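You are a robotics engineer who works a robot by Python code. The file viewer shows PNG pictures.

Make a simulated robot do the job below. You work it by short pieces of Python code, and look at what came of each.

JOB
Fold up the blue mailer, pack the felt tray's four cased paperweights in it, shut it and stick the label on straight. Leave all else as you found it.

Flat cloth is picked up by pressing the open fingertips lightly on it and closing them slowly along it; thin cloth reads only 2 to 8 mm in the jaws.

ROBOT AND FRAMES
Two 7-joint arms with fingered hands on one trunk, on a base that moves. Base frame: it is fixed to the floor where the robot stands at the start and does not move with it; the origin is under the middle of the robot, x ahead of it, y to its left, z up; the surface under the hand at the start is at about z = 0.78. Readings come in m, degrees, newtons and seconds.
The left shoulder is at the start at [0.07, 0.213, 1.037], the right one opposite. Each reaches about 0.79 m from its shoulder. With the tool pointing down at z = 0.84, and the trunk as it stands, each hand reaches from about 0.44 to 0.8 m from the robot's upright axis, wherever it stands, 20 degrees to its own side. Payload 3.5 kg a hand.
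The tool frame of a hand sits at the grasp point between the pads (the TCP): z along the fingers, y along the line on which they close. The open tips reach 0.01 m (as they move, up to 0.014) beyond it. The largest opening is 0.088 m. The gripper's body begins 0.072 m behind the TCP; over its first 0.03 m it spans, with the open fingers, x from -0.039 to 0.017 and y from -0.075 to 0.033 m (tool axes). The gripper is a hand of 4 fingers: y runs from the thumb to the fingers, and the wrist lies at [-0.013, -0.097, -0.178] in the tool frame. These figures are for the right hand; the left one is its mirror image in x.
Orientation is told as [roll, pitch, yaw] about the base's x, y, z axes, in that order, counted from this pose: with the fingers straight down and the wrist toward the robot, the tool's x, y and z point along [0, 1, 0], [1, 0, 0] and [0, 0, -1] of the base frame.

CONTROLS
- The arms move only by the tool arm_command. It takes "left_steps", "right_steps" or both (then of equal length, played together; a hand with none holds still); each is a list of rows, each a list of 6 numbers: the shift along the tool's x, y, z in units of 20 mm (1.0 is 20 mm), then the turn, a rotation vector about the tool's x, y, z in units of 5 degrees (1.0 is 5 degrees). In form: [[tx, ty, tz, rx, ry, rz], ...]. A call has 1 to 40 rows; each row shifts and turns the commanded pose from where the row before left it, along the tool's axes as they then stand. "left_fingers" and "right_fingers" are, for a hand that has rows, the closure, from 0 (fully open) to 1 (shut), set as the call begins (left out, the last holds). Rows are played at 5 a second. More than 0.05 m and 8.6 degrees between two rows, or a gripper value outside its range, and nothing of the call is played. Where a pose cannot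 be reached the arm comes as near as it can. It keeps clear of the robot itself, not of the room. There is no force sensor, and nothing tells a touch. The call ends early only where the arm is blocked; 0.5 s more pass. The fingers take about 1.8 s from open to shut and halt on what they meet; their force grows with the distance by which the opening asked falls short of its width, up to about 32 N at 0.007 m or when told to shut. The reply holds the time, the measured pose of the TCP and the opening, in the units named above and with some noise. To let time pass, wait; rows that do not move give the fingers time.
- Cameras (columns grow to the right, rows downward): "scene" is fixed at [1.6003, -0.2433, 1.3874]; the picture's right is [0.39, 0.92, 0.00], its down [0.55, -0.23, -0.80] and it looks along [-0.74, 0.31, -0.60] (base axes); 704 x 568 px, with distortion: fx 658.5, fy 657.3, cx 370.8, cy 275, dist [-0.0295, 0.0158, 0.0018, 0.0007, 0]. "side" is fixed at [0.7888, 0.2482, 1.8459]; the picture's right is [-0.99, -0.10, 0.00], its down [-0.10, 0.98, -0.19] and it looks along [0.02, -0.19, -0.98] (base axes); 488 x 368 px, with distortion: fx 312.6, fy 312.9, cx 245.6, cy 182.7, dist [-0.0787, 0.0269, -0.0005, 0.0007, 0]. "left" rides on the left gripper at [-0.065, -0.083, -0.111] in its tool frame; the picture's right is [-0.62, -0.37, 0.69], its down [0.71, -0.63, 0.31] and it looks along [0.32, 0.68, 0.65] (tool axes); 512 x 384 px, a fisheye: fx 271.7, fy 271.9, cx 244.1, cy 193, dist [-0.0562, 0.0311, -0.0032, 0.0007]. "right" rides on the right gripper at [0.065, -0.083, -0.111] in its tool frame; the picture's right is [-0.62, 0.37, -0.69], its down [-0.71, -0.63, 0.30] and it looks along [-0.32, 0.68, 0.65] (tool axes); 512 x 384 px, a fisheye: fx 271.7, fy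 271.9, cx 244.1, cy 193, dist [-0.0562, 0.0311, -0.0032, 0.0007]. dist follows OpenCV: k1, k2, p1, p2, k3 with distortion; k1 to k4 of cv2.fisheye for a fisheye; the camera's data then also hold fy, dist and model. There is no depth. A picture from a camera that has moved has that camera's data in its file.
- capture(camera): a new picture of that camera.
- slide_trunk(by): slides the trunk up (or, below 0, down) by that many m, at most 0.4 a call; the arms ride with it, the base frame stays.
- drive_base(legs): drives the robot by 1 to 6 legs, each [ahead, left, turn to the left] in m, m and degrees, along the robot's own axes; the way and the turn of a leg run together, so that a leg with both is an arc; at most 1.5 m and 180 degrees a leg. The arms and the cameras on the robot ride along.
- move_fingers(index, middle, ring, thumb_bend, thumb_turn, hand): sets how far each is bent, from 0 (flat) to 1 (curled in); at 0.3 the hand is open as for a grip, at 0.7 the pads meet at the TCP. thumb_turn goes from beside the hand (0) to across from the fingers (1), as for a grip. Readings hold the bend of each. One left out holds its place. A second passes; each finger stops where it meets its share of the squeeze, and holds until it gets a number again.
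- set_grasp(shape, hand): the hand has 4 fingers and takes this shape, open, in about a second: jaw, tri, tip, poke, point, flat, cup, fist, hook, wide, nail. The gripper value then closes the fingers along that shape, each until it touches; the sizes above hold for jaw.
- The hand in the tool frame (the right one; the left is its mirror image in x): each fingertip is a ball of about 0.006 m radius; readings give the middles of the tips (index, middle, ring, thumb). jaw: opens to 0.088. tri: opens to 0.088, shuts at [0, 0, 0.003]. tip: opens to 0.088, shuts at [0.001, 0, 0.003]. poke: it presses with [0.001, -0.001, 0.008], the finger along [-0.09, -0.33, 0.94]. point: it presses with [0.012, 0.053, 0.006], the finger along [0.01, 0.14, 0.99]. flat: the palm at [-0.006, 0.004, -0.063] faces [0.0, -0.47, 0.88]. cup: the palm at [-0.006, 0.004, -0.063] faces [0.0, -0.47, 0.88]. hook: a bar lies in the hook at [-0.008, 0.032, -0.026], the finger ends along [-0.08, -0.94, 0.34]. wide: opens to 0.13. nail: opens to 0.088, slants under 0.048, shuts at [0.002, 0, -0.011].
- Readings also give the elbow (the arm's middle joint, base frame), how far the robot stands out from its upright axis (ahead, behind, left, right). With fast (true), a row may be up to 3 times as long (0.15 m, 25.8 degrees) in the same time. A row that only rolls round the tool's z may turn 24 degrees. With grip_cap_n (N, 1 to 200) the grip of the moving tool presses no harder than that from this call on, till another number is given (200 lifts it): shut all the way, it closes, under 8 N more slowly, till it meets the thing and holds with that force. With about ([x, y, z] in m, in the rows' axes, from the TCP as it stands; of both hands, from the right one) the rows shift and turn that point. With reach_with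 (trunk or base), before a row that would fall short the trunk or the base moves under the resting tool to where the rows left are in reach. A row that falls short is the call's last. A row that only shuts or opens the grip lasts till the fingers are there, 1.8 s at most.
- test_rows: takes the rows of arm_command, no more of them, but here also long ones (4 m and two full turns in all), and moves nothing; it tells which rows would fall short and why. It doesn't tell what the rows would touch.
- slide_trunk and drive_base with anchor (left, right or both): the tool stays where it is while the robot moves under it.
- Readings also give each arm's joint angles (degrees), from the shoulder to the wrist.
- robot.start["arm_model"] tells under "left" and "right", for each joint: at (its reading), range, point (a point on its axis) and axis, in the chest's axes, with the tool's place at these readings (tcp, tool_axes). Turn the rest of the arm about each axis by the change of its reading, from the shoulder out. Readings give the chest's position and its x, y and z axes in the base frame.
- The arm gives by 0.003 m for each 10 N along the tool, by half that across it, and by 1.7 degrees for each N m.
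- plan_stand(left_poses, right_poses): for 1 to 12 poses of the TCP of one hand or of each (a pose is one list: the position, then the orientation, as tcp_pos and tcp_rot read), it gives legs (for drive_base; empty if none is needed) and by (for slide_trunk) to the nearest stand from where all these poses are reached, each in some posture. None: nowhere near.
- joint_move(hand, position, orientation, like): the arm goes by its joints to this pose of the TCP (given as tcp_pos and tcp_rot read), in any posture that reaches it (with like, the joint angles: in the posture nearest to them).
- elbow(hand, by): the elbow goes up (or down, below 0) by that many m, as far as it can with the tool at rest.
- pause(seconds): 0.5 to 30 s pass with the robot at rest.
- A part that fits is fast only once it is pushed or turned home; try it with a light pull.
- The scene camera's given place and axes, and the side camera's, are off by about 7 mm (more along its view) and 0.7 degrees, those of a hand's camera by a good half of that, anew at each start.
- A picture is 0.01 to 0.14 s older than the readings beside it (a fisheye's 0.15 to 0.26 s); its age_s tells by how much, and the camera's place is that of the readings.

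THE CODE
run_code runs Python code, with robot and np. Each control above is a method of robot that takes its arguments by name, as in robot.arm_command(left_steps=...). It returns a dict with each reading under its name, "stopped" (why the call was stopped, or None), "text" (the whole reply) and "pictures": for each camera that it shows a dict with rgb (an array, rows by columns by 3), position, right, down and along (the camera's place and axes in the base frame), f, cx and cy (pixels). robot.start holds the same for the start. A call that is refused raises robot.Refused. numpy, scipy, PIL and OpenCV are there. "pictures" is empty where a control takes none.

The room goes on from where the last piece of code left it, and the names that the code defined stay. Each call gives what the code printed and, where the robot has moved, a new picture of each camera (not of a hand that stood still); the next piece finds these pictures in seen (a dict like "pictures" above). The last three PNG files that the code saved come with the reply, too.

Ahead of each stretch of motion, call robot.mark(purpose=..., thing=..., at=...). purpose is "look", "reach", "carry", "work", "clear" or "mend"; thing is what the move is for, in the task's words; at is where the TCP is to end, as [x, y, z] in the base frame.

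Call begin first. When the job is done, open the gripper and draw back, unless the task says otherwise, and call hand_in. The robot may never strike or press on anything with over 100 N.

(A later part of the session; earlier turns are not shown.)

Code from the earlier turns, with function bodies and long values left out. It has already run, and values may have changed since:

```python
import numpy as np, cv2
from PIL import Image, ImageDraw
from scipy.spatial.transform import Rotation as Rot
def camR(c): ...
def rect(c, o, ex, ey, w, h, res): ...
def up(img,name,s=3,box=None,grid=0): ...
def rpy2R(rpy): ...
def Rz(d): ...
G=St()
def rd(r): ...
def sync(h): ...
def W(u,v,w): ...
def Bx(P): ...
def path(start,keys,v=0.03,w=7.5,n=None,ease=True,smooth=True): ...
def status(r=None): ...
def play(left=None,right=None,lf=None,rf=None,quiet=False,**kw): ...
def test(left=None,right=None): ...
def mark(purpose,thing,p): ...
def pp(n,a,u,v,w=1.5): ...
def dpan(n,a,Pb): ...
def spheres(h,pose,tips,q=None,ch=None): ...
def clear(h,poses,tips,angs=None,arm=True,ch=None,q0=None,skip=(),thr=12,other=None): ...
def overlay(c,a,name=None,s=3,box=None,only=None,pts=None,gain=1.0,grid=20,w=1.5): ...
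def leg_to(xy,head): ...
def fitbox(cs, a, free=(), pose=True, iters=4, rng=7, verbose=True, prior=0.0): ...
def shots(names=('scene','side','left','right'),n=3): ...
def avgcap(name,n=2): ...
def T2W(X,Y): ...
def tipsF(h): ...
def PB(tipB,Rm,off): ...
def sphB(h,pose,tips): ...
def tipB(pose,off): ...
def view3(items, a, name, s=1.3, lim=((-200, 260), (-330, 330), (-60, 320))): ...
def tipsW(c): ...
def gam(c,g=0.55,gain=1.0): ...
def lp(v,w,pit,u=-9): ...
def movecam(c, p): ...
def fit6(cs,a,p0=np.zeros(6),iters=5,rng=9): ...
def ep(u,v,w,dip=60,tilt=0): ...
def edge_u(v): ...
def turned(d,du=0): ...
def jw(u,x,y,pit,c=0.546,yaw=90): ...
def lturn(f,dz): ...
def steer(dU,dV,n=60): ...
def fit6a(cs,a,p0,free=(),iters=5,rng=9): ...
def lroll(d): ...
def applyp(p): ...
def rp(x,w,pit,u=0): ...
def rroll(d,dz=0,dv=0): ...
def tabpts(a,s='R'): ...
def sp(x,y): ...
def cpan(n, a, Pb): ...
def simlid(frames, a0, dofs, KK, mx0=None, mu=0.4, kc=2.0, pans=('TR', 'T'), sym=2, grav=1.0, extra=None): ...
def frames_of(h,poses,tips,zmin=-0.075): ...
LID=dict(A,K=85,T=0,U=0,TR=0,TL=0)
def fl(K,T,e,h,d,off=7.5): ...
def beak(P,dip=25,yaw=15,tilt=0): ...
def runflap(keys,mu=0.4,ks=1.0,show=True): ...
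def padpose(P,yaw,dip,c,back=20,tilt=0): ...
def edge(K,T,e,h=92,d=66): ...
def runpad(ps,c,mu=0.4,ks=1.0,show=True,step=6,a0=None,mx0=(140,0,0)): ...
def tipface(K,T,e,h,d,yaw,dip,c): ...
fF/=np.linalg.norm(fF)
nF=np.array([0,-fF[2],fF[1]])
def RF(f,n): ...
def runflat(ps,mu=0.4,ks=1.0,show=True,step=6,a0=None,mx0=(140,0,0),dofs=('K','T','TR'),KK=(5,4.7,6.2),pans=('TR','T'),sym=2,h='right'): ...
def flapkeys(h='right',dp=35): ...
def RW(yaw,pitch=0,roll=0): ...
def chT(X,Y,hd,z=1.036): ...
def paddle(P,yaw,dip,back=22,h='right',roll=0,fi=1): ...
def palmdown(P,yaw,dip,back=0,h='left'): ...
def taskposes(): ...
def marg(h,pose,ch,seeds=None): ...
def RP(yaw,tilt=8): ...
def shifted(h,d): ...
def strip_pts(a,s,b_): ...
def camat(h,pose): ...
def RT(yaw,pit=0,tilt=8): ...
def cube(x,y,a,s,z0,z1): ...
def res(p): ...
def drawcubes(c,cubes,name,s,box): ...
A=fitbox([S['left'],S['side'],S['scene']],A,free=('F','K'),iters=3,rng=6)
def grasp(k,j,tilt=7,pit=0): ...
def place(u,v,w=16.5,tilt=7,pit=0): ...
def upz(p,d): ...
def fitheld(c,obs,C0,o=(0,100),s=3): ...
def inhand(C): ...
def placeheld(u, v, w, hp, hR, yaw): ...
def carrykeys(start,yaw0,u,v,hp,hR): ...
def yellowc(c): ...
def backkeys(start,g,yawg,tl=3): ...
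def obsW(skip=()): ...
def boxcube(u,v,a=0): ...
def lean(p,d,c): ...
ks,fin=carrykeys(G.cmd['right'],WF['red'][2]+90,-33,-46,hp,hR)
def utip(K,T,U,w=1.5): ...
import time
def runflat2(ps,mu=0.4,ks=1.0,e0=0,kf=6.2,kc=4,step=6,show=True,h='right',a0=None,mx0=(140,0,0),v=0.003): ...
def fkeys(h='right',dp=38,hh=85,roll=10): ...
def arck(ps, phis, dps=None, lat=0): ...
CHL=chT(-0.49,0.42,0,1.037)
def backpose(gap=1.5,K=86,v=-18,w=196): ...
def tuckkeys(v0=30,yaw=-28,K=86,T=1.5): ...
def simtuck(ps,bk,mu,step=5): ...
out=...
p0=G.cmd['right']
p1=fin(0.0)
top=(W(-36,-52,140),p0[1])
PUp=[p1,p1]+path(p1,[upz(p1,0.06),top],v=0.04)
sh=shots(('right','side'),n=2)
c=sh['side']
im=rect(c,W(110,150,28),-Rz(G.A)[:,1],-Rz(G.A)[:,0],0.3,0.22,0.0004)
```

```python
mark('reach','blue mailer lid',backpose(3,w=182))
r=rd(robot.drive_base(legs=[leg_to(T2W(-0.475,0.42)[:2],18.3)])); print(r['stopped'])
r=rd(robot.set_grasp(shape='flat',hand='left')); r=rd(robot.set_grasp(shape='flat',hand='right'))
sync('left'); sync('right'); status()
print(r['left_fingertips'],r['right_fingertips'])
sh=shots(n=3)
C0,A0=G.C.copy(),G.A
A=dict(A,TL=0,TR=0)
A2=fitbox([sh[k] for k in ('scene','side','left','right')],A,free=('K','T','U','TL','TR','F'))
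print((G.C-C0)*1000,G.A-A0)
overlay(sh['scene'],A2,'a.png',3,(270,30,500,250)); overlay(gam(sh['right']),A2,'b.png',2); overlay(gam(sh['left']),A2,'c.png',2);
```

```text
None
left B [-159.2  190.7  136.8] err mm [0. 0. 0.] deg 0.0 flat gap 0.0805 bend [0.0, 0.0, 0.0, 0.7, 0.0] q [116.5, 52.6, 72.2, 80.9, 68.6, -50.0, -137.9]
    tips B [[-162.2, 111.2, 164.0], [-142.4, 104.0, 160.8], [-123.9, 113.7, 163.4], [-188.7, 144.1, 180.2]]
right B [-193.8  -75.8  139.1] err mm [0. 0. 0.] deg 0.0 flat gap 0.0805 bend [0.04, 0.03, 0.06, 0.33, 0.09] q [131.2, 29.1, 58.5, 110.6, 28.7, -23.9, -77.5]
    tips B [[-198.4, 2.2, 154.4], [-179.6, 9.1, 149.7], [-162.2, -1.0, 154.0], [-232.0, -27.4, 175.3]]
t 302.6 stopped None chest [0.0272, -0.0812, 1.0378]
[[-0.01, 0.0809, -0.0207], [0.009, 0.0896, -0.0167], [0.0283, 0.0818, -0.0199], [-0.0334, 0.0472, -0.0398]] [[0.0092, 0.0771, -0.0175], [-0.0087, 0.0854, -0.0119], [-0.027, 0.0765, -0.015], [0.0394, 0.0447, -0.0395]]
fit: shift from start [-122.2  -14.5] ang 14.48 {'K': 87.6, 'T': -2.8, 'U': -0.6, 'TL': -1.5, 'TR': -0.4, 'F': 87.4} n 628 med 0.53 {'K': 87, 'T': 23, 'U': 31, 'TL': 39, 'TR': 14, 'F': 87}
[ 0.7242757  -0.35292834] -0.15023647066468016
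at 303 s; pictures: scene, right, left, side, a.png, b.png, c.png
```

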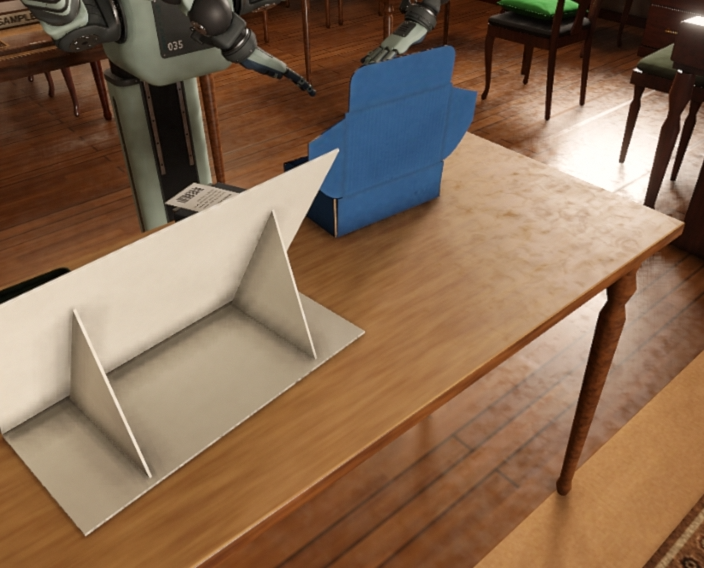

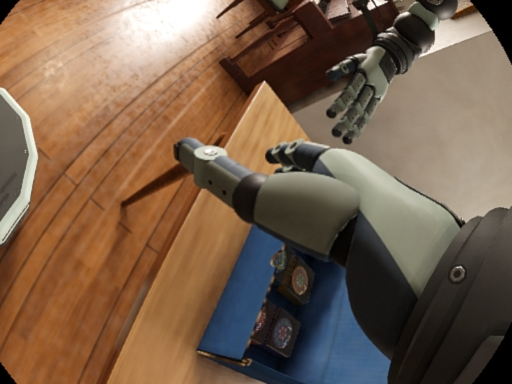

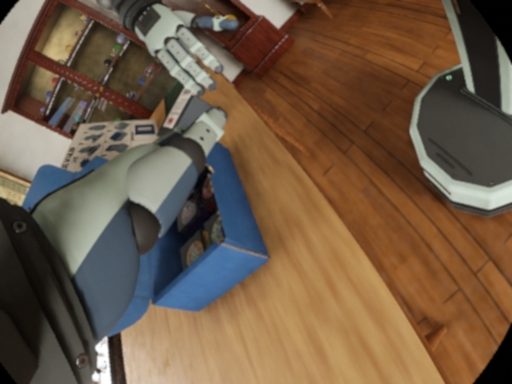

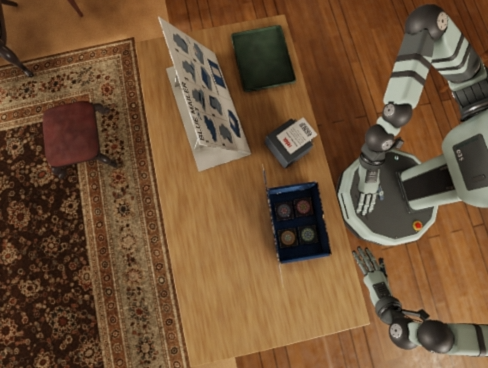

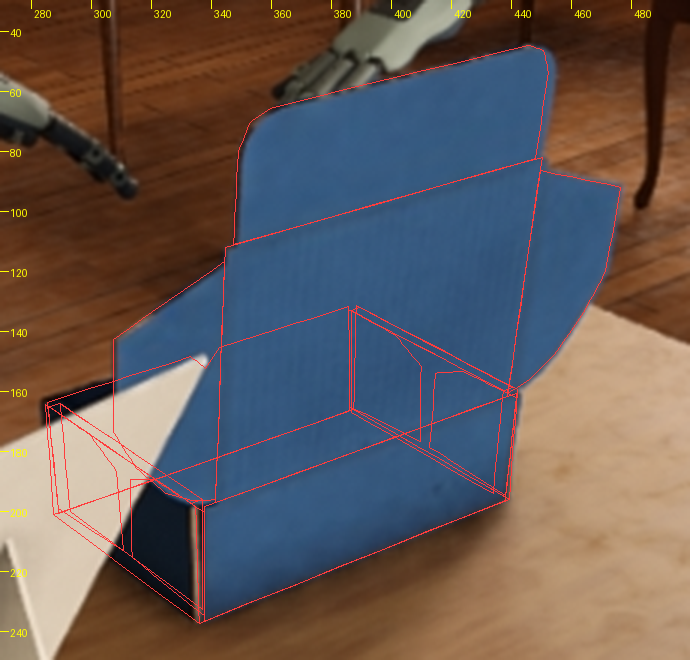

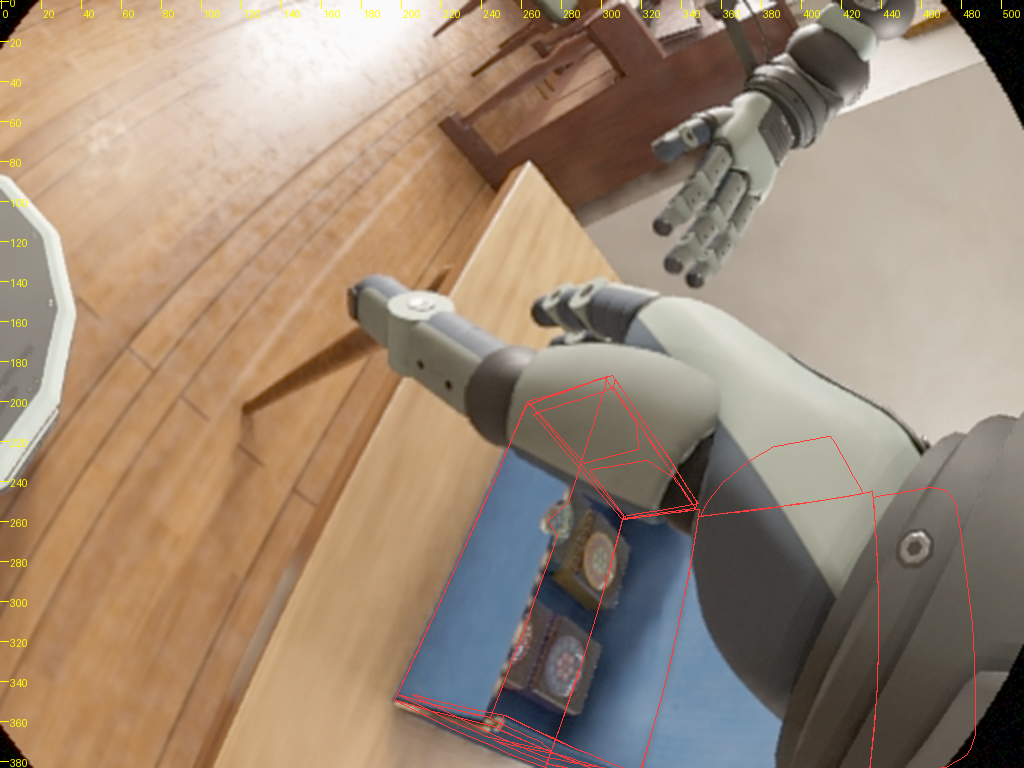

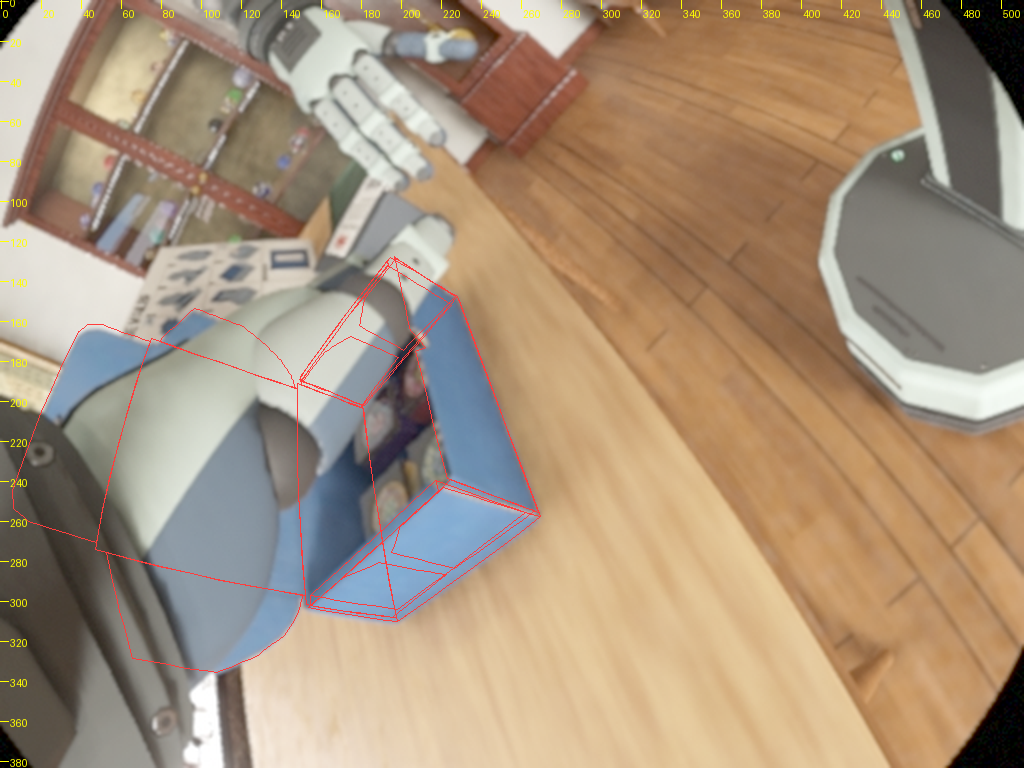

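```python
A=A2
def backpose(gap=3,v=-18,w=182):
    P=pp('T',A,152+(w-76),v,1.5+7.5+gap)
    return PB(P,palmdown(P,24,3,0,'right')[1],tipsF('right')[1])
def tuckkeys(v0=30,yaw=-28,K=86.5,T=0.5):
    ps=[]
    for U_,dp,bk in [(-3,33,25),(10,33,25),(25,32,25),(45,29,24),(62,24,22)]:
        P=utip(K,T,U_,0)+[0,v0,0]; ps.append(palmdown(P,yaw,dp,bk,'left'))
    for U_,dp in [(78,21),(92,19),(101,18)]:
        P=pp('U',dict(LID,K=K,T=T,U=U_),370-19,v0-9,0); ps.append(palmdown(P,yaw,dp,0,'left'))
    return ps
def shB(p,du=0,dv=0,dw=0): return (p[0]+Rz(G.A)@np.array([du,dv,dw])/1000,p[1])
TK=tuckkeys(); BK=backpose()
pre=shB(TK[0],10,0,6)
Lmid=palmdown((-20,75,290),-50,30,0,'left')
PL=path(G.cmd['left'],[Lmid,shB(TK[0],-22,5,36),pre],v=0.035,w=7.5)
PR=path(G.cmd['right'],[shB(BK,-45,-8,0),BK],v=0.035,w=7.5,n=len(PL))
print(len(PL),len(PR))
n=max(len(PL),len(PR))
oth=lambda i: spheres('right',PR[min(i,len(PR)-1)],tipsF('right'))
Q=clear('left',PL,tipsF('left'),A,other=oth,thr=20); Q2=clear('right',PR,tipsF('right'),A,thr=20)
PT=path(pre,TK,v=0.011,w=5)
print(len(PT))
Q3=clear('left',PT,tipsF('left'),None,q0=Q[-1],other=spheres('right',BK,tipsF('right'),Q2[-1]))
P_,r_,N_=sphB('right',BK,tipsF('right')); print('tuck vs right hand',[round((dpan('U',dict(A,K=87,T=1,U=U_),P_)-r_).min(),1) for U_ in (90,100,110)])
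test(left=PL+PT,right=PR)
for mu in (1.0,): out,D=simtuck([pre]+TK,BK,mu,6)
```

```text
11 12
left clear: U/idx -1@10, U/idxT 3@10, U/mid 6@10, U/ring 11@10, U/midT 14@9, U/ringT 18@9
   q end [122.   4.  50.  32.  43. -45. -65.] min margin [40. 27. 77. 30. 20. 65. 45.]
right clear: T/midT 3@11, T/ringT 3@11, T/ring 11@11, T/mid 11@11, T/idxT 19@11
   q end [106.  21.  64.  92.  17.  40. -54.] min margin [41. 44. 82. 25. 55. 69. 98.]
14
left clear: free
   q end [120.  40.  66.  97.  33.   5. -59.] min margin [ 41.  30.  81.  38.  38.  75. 106.]
tuck vs right hand [np.float64(30.8), np.float64(21.5), np.float64(10.5)]
every row is in reach
left fingertips at the last pose, as now bent (base frame): [[0.642, 0.176, 1.01], [0.655, 0.192, 1.008], [0.652, 0.212, 1.009], [0.599, 0.161, 1.016]]
right fingertips at the last pose, as now bent (base frame): [[0.681, 0.175, 0.957], [0.699, 0.166, 0.957], [0.704, 0.147, 0.955], [0.631, 0.174, 0.956]]
0 [129.  19. 291.] K 85 phi -4 U -2 [('U', 'idx', 218, -97, 0.1)]
6 [114.  19. 285.] K 85 phi -1 U 8 [('U', 'idx', 218, -94, 0.3), ('T', 'RmidT', 106, -89, 1.3)]
12 [ 96.  19. 284.] K 84 phi -0 U 21 [('U', 'idx', 218, -94, 1.0), ('T', 'RmidT', 106, -89, 2.5)]
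18 [ 79.  19. 279.] K 84 phi -0 U 34 [('U', 'idx', 218, -94, 1.2), ('T', 'RmidT', 106, -89, 2.9)]
24 [ 65.  19. 271.] K 84 phi -0 U 47 [('U', 'idx', 216, -96, 2.2), ('T', 'RmidT', 106, -89, 5.3)]
30 [ 54.  19. 261.] K 84 phi 0 U 61 [('U', 'idx', 217, -95, 2.7), ('T', 'RmidT', 106, -89, 6.2)]
36 [ 46.  20. 249.] K 84 phi 0 U 74 [('U', 'idxT', 211, -98, 3.3), ('T', 'RmidT', 106, -89, 7.0)]
42 [ 43.  20. 235.] K 84 phi 0 U 88 [('U', 'idxT', 210, -98, 3.8), ('T', 'RmidT', 106, -89, 6.8)]
45 [ 43.  20. 228.] K 84 phi 0 U 96 [('U', 'midT', 191, -86, 5.6), ('T', 'RmidT', 106, -89, 6.2)]
at 303 s; pictures: scene, side
```

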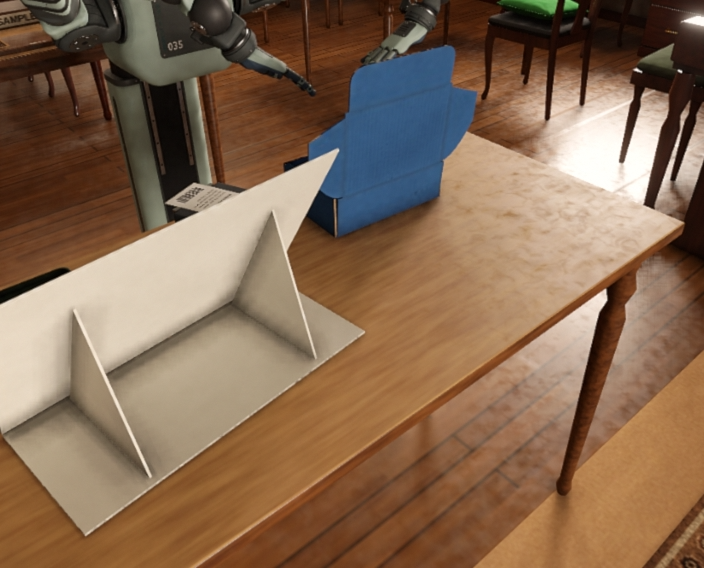

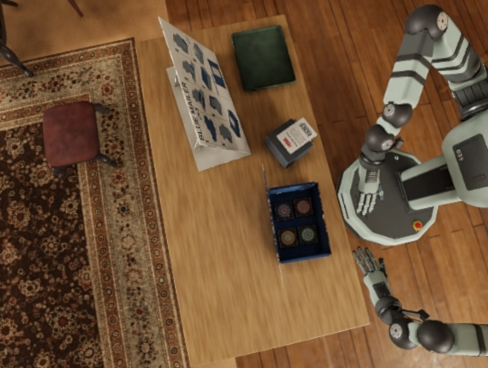

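```python
TK=tuckkeys(); pre=shB(TK[0],8,0,13)
TK=[shB(p,0,0,d) for p,d in zip(TK,[6,5,3,1,0,0,0,0])]
PL=path(G.cmd['left'],[Lmid,shB(TK[0],-22,5,32),pre],v=0.035,w=7.5,n=12)
Q=clear('left',PL,tipsF('left'),A,other=oth,thr=20)
mark('reach','blue mailer tuck flap',pre)
play(left=PL,right=PR)
sh=shots(n=2)
overlay(sh['scene'],A,'a.png',3,(270,10,500,250)); overlay(gam(sh['right']),A,'b.png',2); overlay(gam(sh['left']),A,'c.png',2);
```

```text
left clear: U/idxT 3@11, U/idx 4@11, U/mid 11@11, U/midT 16@10, U/ring 16@11
   q end [123.   3.  49.  32.  43. -46. -65.] min margin [39. 26. 78. 30. 21. 65. 44.]
left B [ 46.2  51.9 275. ] err mm [ 0.6 -0.   0. ] deg 0.3 flat gap 0.0805 bend [0.0, 0.0, 0.0, 0.7, 0.0] q [120.2, -0.1, 55.8, 21.4, 54.3, -45.8, -77.1]
    tips B [[111.0, 5.9, 302.6], [127.9, 18.4, 299.3], [129.9, 39.2, 301.7], [68.9, 2.0, 318.8]]
right B [ 17.6 -36.  119. ] err mm [ 1.  -0.  -0.1] deg 0.1 flat gap 0.0 bend [0.0, 0.0, 0.0, 0.32, 0.0] q [110.0, 19.3, 58.2, 93.5, 16.0, 39.1, -48.3]
    tips B [[63.6, -4.0, 180.7], [78.7, -18.5, 184.2], [80.5, -38.3, 181.9], [18.9, 2.1, 179.1]]
t 306.2 stopped None chest [0.0278, -0.0812, 1.0371]
at 306 s; pictures: scene, right, left, side, a.png, b.png, c.png
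```

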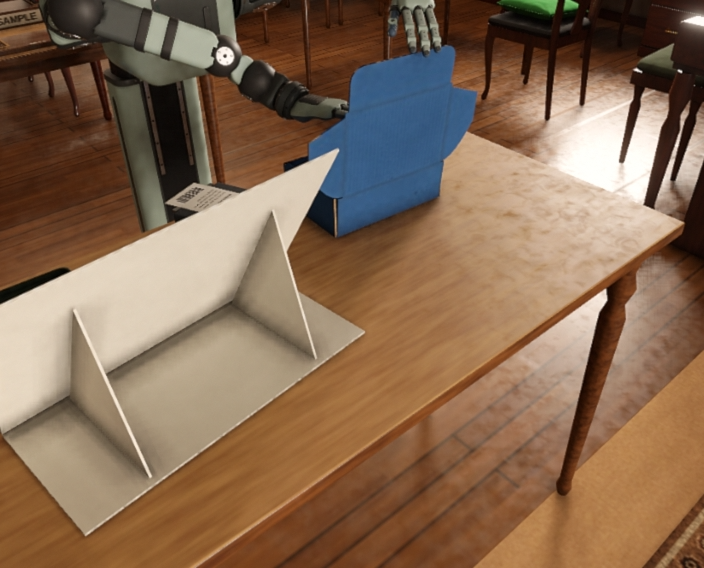

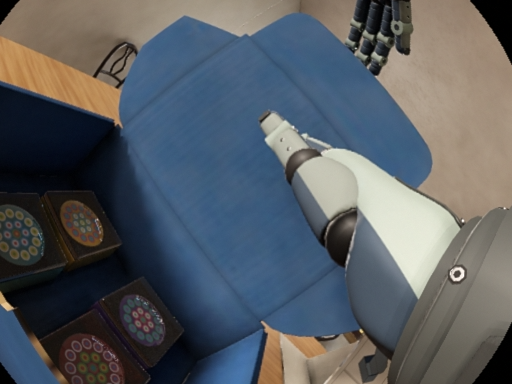

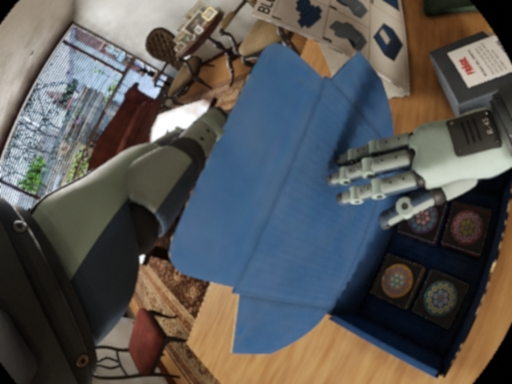

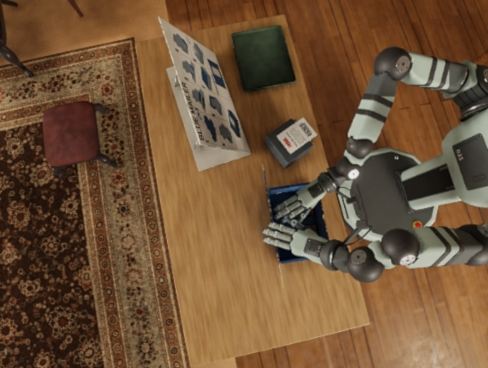

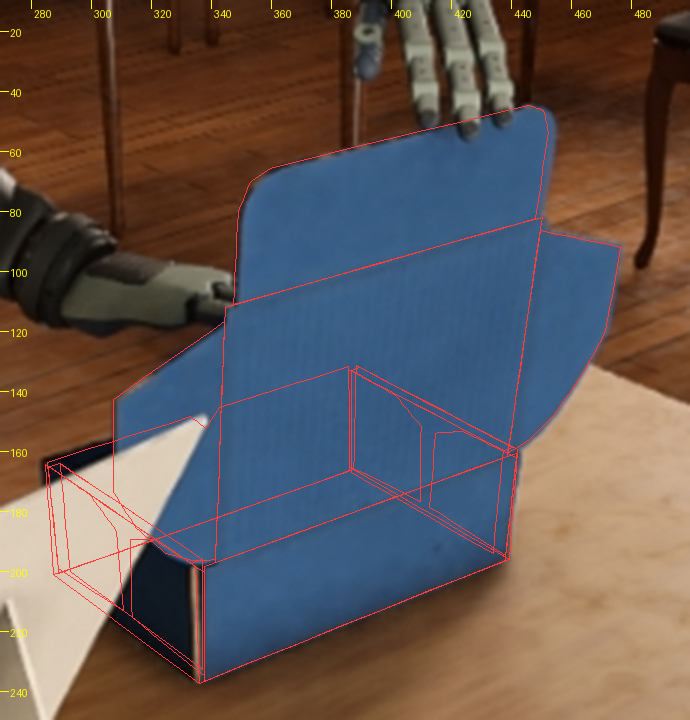

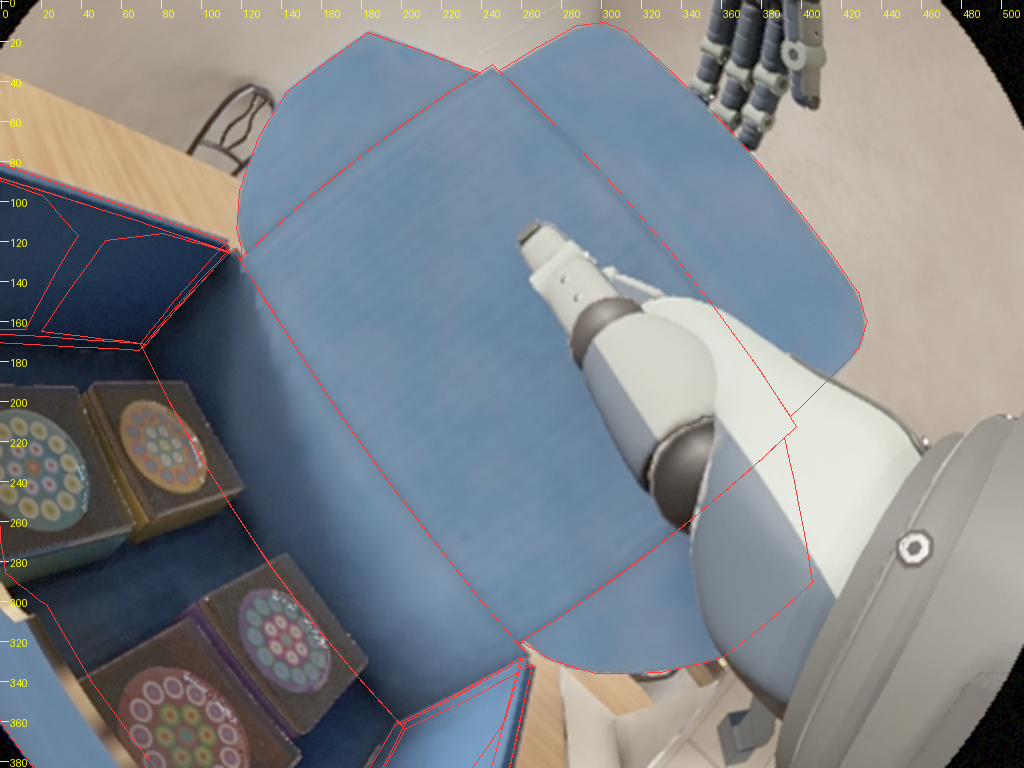

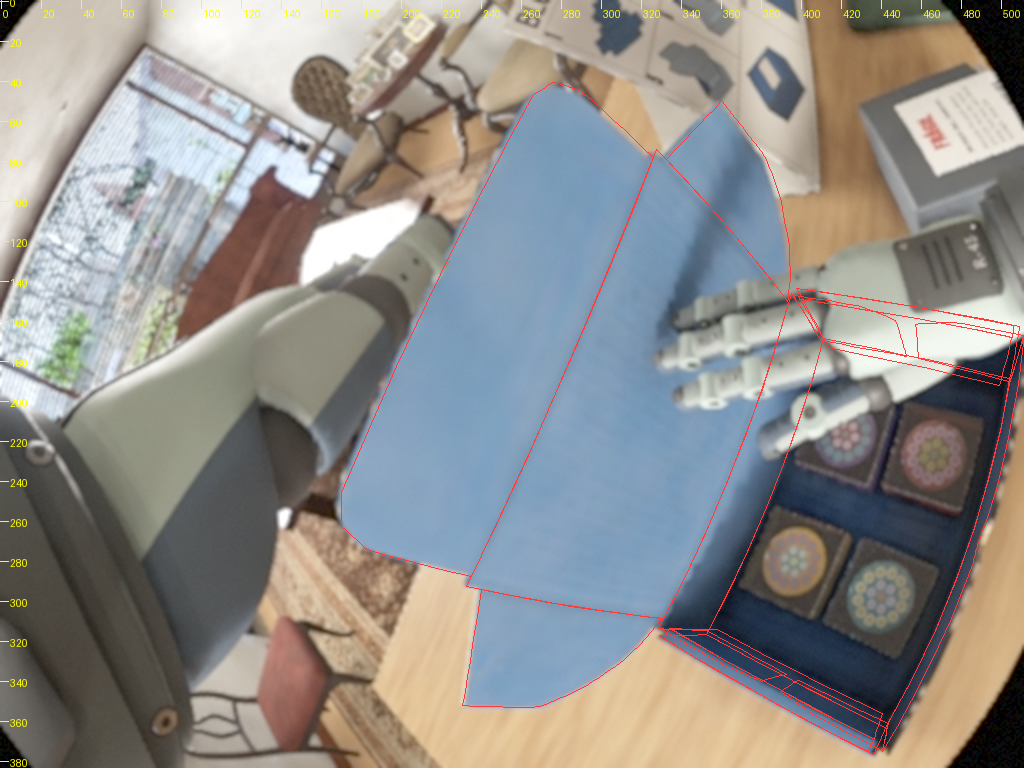

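```python
PT=path(G.cmd['left'],TK,v=0.011,w=5)
mark('work','blue mailer tuck flap',TK[-1])
play(left=PT[:7])
sh=shots(n=2)
A1=fitbox([sh[k] for k in ('scene','side','left','right')],dict(A,U=38,T=0),free=('K','T','U'),rng=12,iters=6)
overlay(sh['scene'],A1,'a.png',3,(270,10,500,250)); overlay(gam(sh['right']),A1,'b.png',2);
```

```text
left B [-14.9  49.6 246.4] err mm [-0.6 -1.6  4.1] deg 1.3 flat gap 0.0 bend [0.0, 0.0, 0.0, 0.7, 0.0] q [115.3, 29.5, 90.7, 73.8, 62.5, -4.5, -70.8]
    tips B [[49.5, 4.0, 285.4], [64.8, 18.2, 279.0], [66.4, 39.1, 280.6], [4.5, 1.9, 294.2]]
right B [ 15.9 -34.4 117.8] err mm [-0.6  1.7 -1.3] deg 0.5 flat gap 0.0 bend [0.0, 0.0, 0.0, 0.32, 0.0] q [109.9, 19.2, 58.0, 93.6, 15.4, 39.2, -48.7]
    tips B [[61.5, -2.1, 179.8], [77.0, -14.4, 182.4], [78.5, -36.3, 181.1], [16.7, 3.9, 177.9]]
t 308.2 stopped None chest [0.0269, -0.0826, 1.038]
fit: shift from start [-111.6  -19.8] ang 19.06 {'K': 83.7, 'T': 13.8, 'U': 25.1} n 713 med 0.56 {'K': 75, 'T': 39, 'U': 72}
at 309 s; pictures: scene, left, side, a.png, b.png
```

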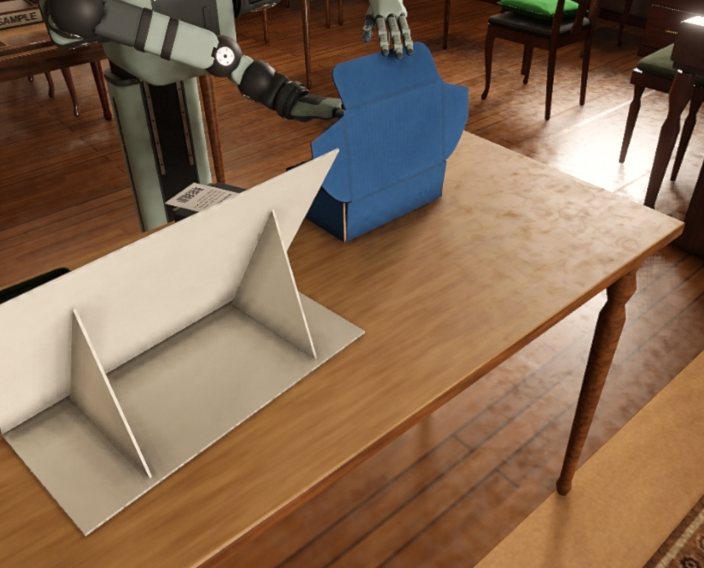

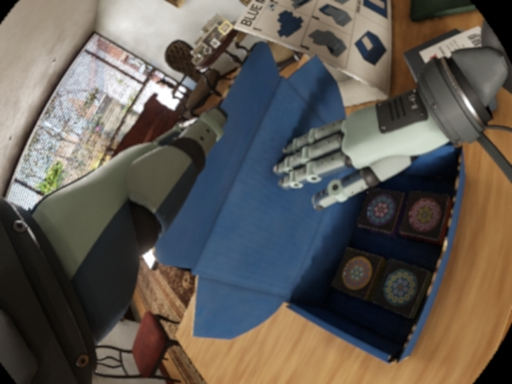

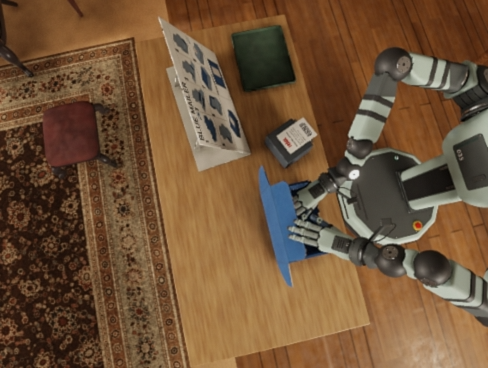

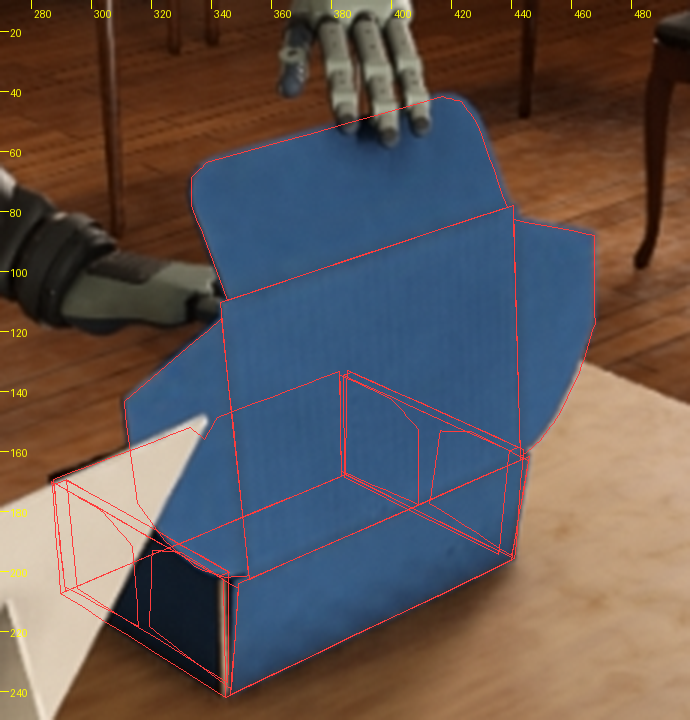

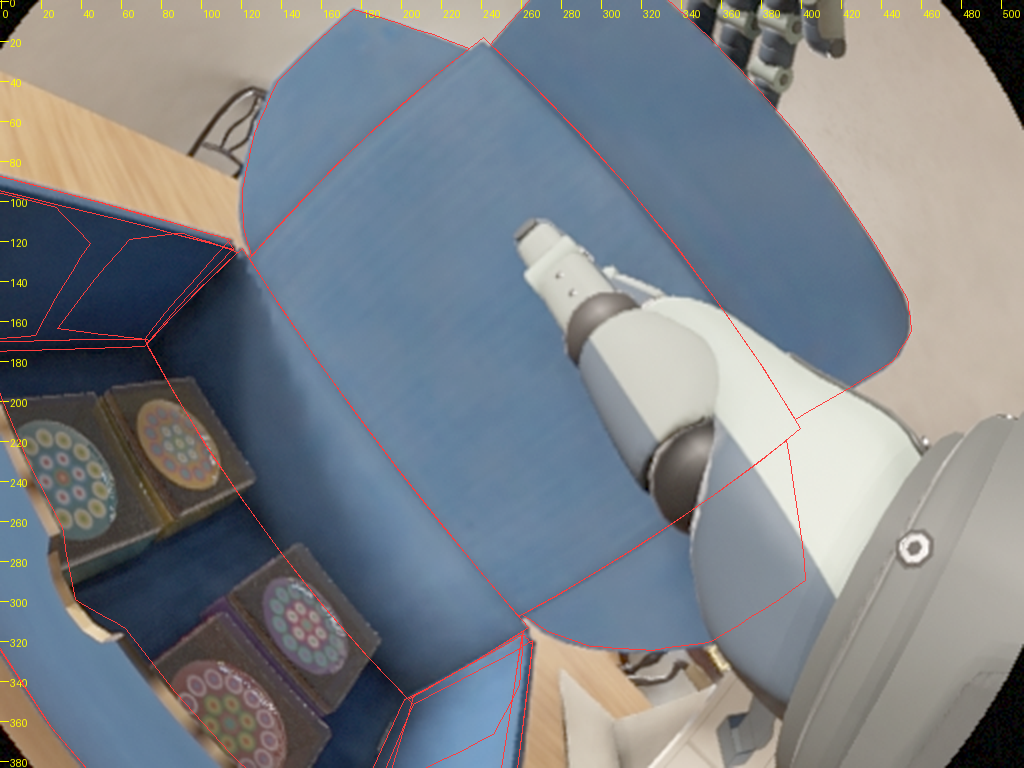

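```python
def posecam(h,n=6):
    c=avgcap(h,n)[0]; s=1 if h=='right' else -1
    c0=robot.start['pictures'][h]; p0,R0_=np.array(robot.start[h+'_tcp_pos']),rpy2R(robot.start[h+'_tcp_rot'])
    Rc=R0_.T@camR(c0).T; pc=R0_.T@(np.array(c0['position'])-p0)
    Rm=camR(c).T@Rc.T; return np.array(c['position'])-Rm@pc,Rm
for h in ('left','right'):
    p,Rm=posecam(h); print(h,np.round(Bx(p)-Bx(G.cmd[h][0]),1),np.round(Rz(-G.A)@np.degrees(Rot.from_matrix(Rm@G.cmd[h][1].T).as_rotvec()),2))
    print(np.round(Bx(tipsF(h)@Rm.T+p),1))
    P_,r_,N_=sphB(h,(p,Rm),tipsF(h))
    for n in ('U','T'):
        g_=dpan(n,A1,P_)-r_; print(n,[(str(N_[j]),round(g_[j],1)) for j in np.argsort(g_)[:4]])
overlay(gam(sh['left']),A1,'c.png',2);
```

```text
left [-1.   0.4  2.8] [-0.6  -0.82  0.05]
[[ 35.4   8.1 277. ]
 [ 54.4  18.  276.2]
 [ 57.6  37.6 279.7]
 [ -8.4   4.7 290.9]]
U [('idx', np.float64(-7.7)), ('idxT', np.float64(-5.2)), ('idx', np.float64(-2.1)), ('mid', np.float64(-0.7))]
T [('midT', np.float64(44.1)), ('ringT', np.float64(47.1)), ('mid', np.float64(49.5)), ('ring', np.float64(51.6))]
right [-0.4  1.4 -0.9] [-0.28  0.05  0.48]
[[ 49.9  -4.3 178.2]
 [ 65.8 -18.3 182. ]
 [ 63.8 -38.4 182. ]
 [  5.6   7.7 176. ]]
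U [('mid', np.float64(36.2)), ('ringT', np.float64(36.3)), ('midT', np.float64(36.3)), ('ring', np.float64(36.4))]
T [('midT', np.float64(-2.0)), ('ringT', np.float64(-0.1)), ('mid', np.float64(5.9)), ('ring', np.float64(7.1))]
at 309 s; pictures: c.png
```

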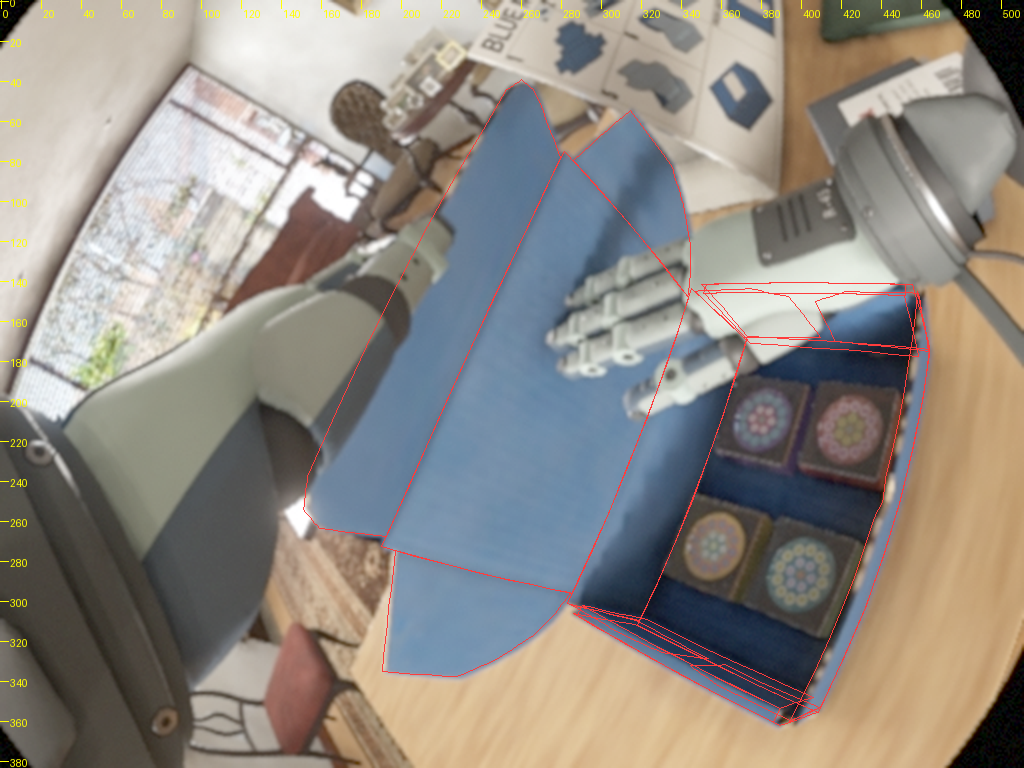

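```python
A=A1
cur=G.cmd['left']
E0=pp('U',A,370,22,0.5); print('edge',E0)
offE=cur[1].T@(W(*E0)-cur[0]); print(offE*1000, (offE-tipsF('left')[1])@fF*1000,(offE-tipsF('left')[1])@nF*1000)
f_=Rz(-G.A)@cur[1]@fF; yaw0=np.degrees(np.arctan2(f_[1],f_[0])); dip0=-np.degrees(np.arcsin(f_[2])); print(yaw0,dip0)
ks=[]
for K_,T_,U_,dp in [(85,8,36,23),(86,3,50,18),(86,1,65,13),(86,0,80,8),(86,0,92,5),(86,0,103,3)]:
    E_=pp('U',dict(A,K=K_,T=T_,U=U_),370,22,0.5)
    ks.append(PB(E_,palmdown(E_,yaw0,dp,0,'left')[1],offE)); print(np.round(E_,1))
def simtuck2(ps,bk,mu,a0,step=4):
    D=[ps[0]]+path(ps[0],ps[1:],v=0.003,w=2,ease=False)
    FL=frames_of('left',D,tipsF('left')+np.array([[0,0.003,-0.004],[0,0,0],[0,0,0],[0,0,0]]),-0.09); FR=frames_of('right',[bk],tipsF('right'),-0.09)[0]
    fr=[(np.vstack([a[0],FR[0]]),np.r_[a[1]-1,FR[1]],np.r_[a[2],['R'+x for x in FR[2]]]) for a in FL]
    out,mx=simlid(fr,a0,['K','T','U'],[5,4.7,4.5],mx0=[140,a0['T'],a0['U']],mu=mu,kc=2,pans=('U','T'),sym=1)
    for i in list(range(0,len(D),step))+[len(D)-1]: a,inf=out[i]; print(i,np.round(tipB(D[i],tipsF('left')[1])),'K %.0f phi %.0f U %.0f'%(a['K'],a['K']+a['T']-90,a['U']),inf)
    return out,D
for mu in (1.5,0.7): out,D=simtuck2([cur]+ks,G.cmd['right'],mu,A)
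PT2=path(cur,ks,v=0.009,w=4)
Q=clear('left',PT2,tipsF('left'),None,other=spheres('right',G.cmd['right'],tipsF('right'),G.last['right_joint angles'])); test(left=PT2); print(len(PT2))
```

```text
edge [ 30.2152434   22.         282.71640809]
[ -0.7732202   67.41021822 -30.06634163] -26.379486943720856 2.063840110488787
-32.5820208860273 28.66992327371737
[ 34.2  22.  279.7]
[ 35.  22. 272.]
[ 31.4  22.  259.4]
[ 28.   22.  244.1]
[ 25.8  22.  230.3]
[ 26.4  22.  217.5]
0 [ 56.  17. 272.] K 84 phi 6 U 30 [('U', 'idx', 218, -93, 5.4), ('T', 'RmidT', 108, -86, 0.8)]
4 [ 61.  17. 271.] K 85 phi 3 U 37 [('U', 'idx', 218, -93, 4.7)]
8 [ 62.  16. 266.] K 84 phi 1 U 49 [('U', 'idx', 218, -93, 4.6)]
12 [ 60.  16. 260.] K 84 phi -1 U 59 [('U', 'idx', 218, -93, 3.7)]
16 [ 58.  16. 252.] K 84 phi -2 U 69 [('U', 'idx', 218, -93, 3.2)]
20 [ 56.  16. 244.] K 84 phi -2 U 78 [('U', 'mid', 218, -72, 3.0)]
24 [ 54.  16. 235.] K 84 phi -2 U 87 [('U', 'mid', 217, -72, 3.8)]
28 [ 53.  16. 226.] K 84 phi -1 U 101 [('U', 'ringT', 183, -71, 6.8)]
31 [ 54.  16. 218.] K 84 phi -1 U 113 [('U', 'ringT', 182, -71, 8.0)]
0 [ 56.  17. 272.] K 85 phi 6 U 30 [('U', 'idx', 218, -93, 3.5), ('T', 'RmidT', 108, -86, 1.0)]
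4 [ 61.  17. 271.] K 85 phi 4 U 37 [('U', 'idx', 218, -93, 3.3)]
8 [ 62.  16. 266.] K 85 phi 3 U 44 [('U', 'idx', 218, -89, 3.2)]
12 [ 60.  16. 260.] K 84 phi 2 U 55 [('U', 'idx', 218, -89, 3.6)]
16 [ 58.  16. 252.] K 84 phi 1 U 66 [('U', 'idx', 218, -89, 3.1)]
20 [ 56.  16. 244.] K 84 phi 0 U 75 [('U', 'mid', 218, -68, 3.1)]
24 [ 54.  16. 235.] K 84 phi 0 U 85 [('U', 'mid', 218, -68, 3.5)]
28 [ 53.  16. 226.] K 84 phi 1 U 100 [('U', 'ringT', 176, -71, 8.3)]
31 [ 54.  16. 218.] K 84 phi 2 U 114 [('U', 'ringT', 176, -71, 10.1)]
left clear: other/idxT 24@11, other/thT 25@11, other/th 26@11, other/idx 27@11
   q end [102.  44.  74.  97.  13.  17. -76.] min margin [55. 54. 60. 47. 27. 98. 96.]
every row is in reach
left fingertips at the last pose, as now bent (base frame): [[0.662, 0.178, 0.998], [0.676, 0.195, 0.999], [0.673, 0.215, 0.998], [0.619, 0.164, 0.994]]
12
at 309 s; pictures: scene, side
```

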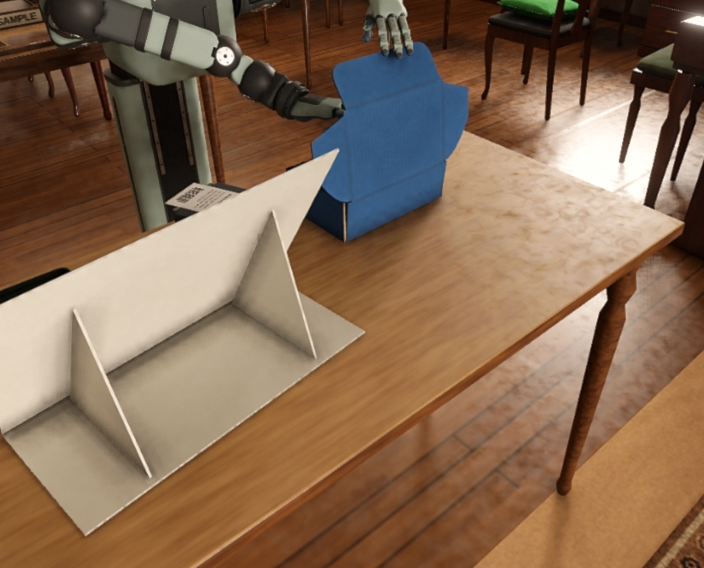

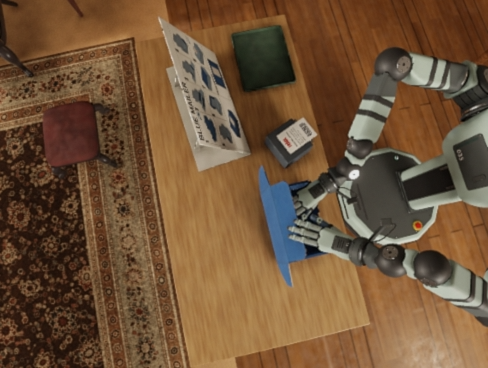

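```python
PT2=path(cur,ks[:5],v=0.009,w=4)
mark('work','blue mailer tuck flap',ks[4])
play(left=PT2)
sh=shots(n=2)
A1=fitbox([sh[k] for k in ('scene','side','left','right')],dict(A,K=85,U=88,T=3),free=('K','T','U'),rng=12,iters=6)
overlay(sh['scene'],A1,'a.png',3,(270,10,500,250)); overlay(gam(sh['right']),A1,'b.png',2);
```

```text
left B [-10.2  45.5 172.3] err mm [-2.5  1.1  3.9] deg 0.9 flat gap 0.0 bend [0.01, 0.0, 0.0, 0.7, 0.0] q [96.1, 45.7, 89.3, 98.9, 25.0, 18.2, -78.0]
    tips B [[30.8, 6.5, 231.0], [49.6, 18.0, 236.0], [53.1, 38.7, 234.3], [-13.7, 8.3, 231.7]]
right B [  2.9 -33.6 119.1] err mm [ 0.6 -0.1  0. ] deg 0.3 flat gap 0.0 bend [0.0, 0.01, 0.0, 0.32, 0.0] q [109.9, 19.2, 58.3, 93.3, 16.0, 38.9, -48.3]
    tips B [[51.4, -5.5, 180.8], [65.6, -20.3, 178.8], [65.5, -41.0, 181.9], [7.2, 4.1, 179.3]]
t 311.1 stopped None chest [0.0272, -0.0822, 1.0379]
fit: shift from start [-111.2  -19.8] ang 19.06 {'K': 86.4, 'T': 9.1, 'U': 85.8} n 652 med 0.66 {'K': 94, 'T': 39, 'U': 35}
at 311 s; pictures: scene, left, side, a.png, b.png
```

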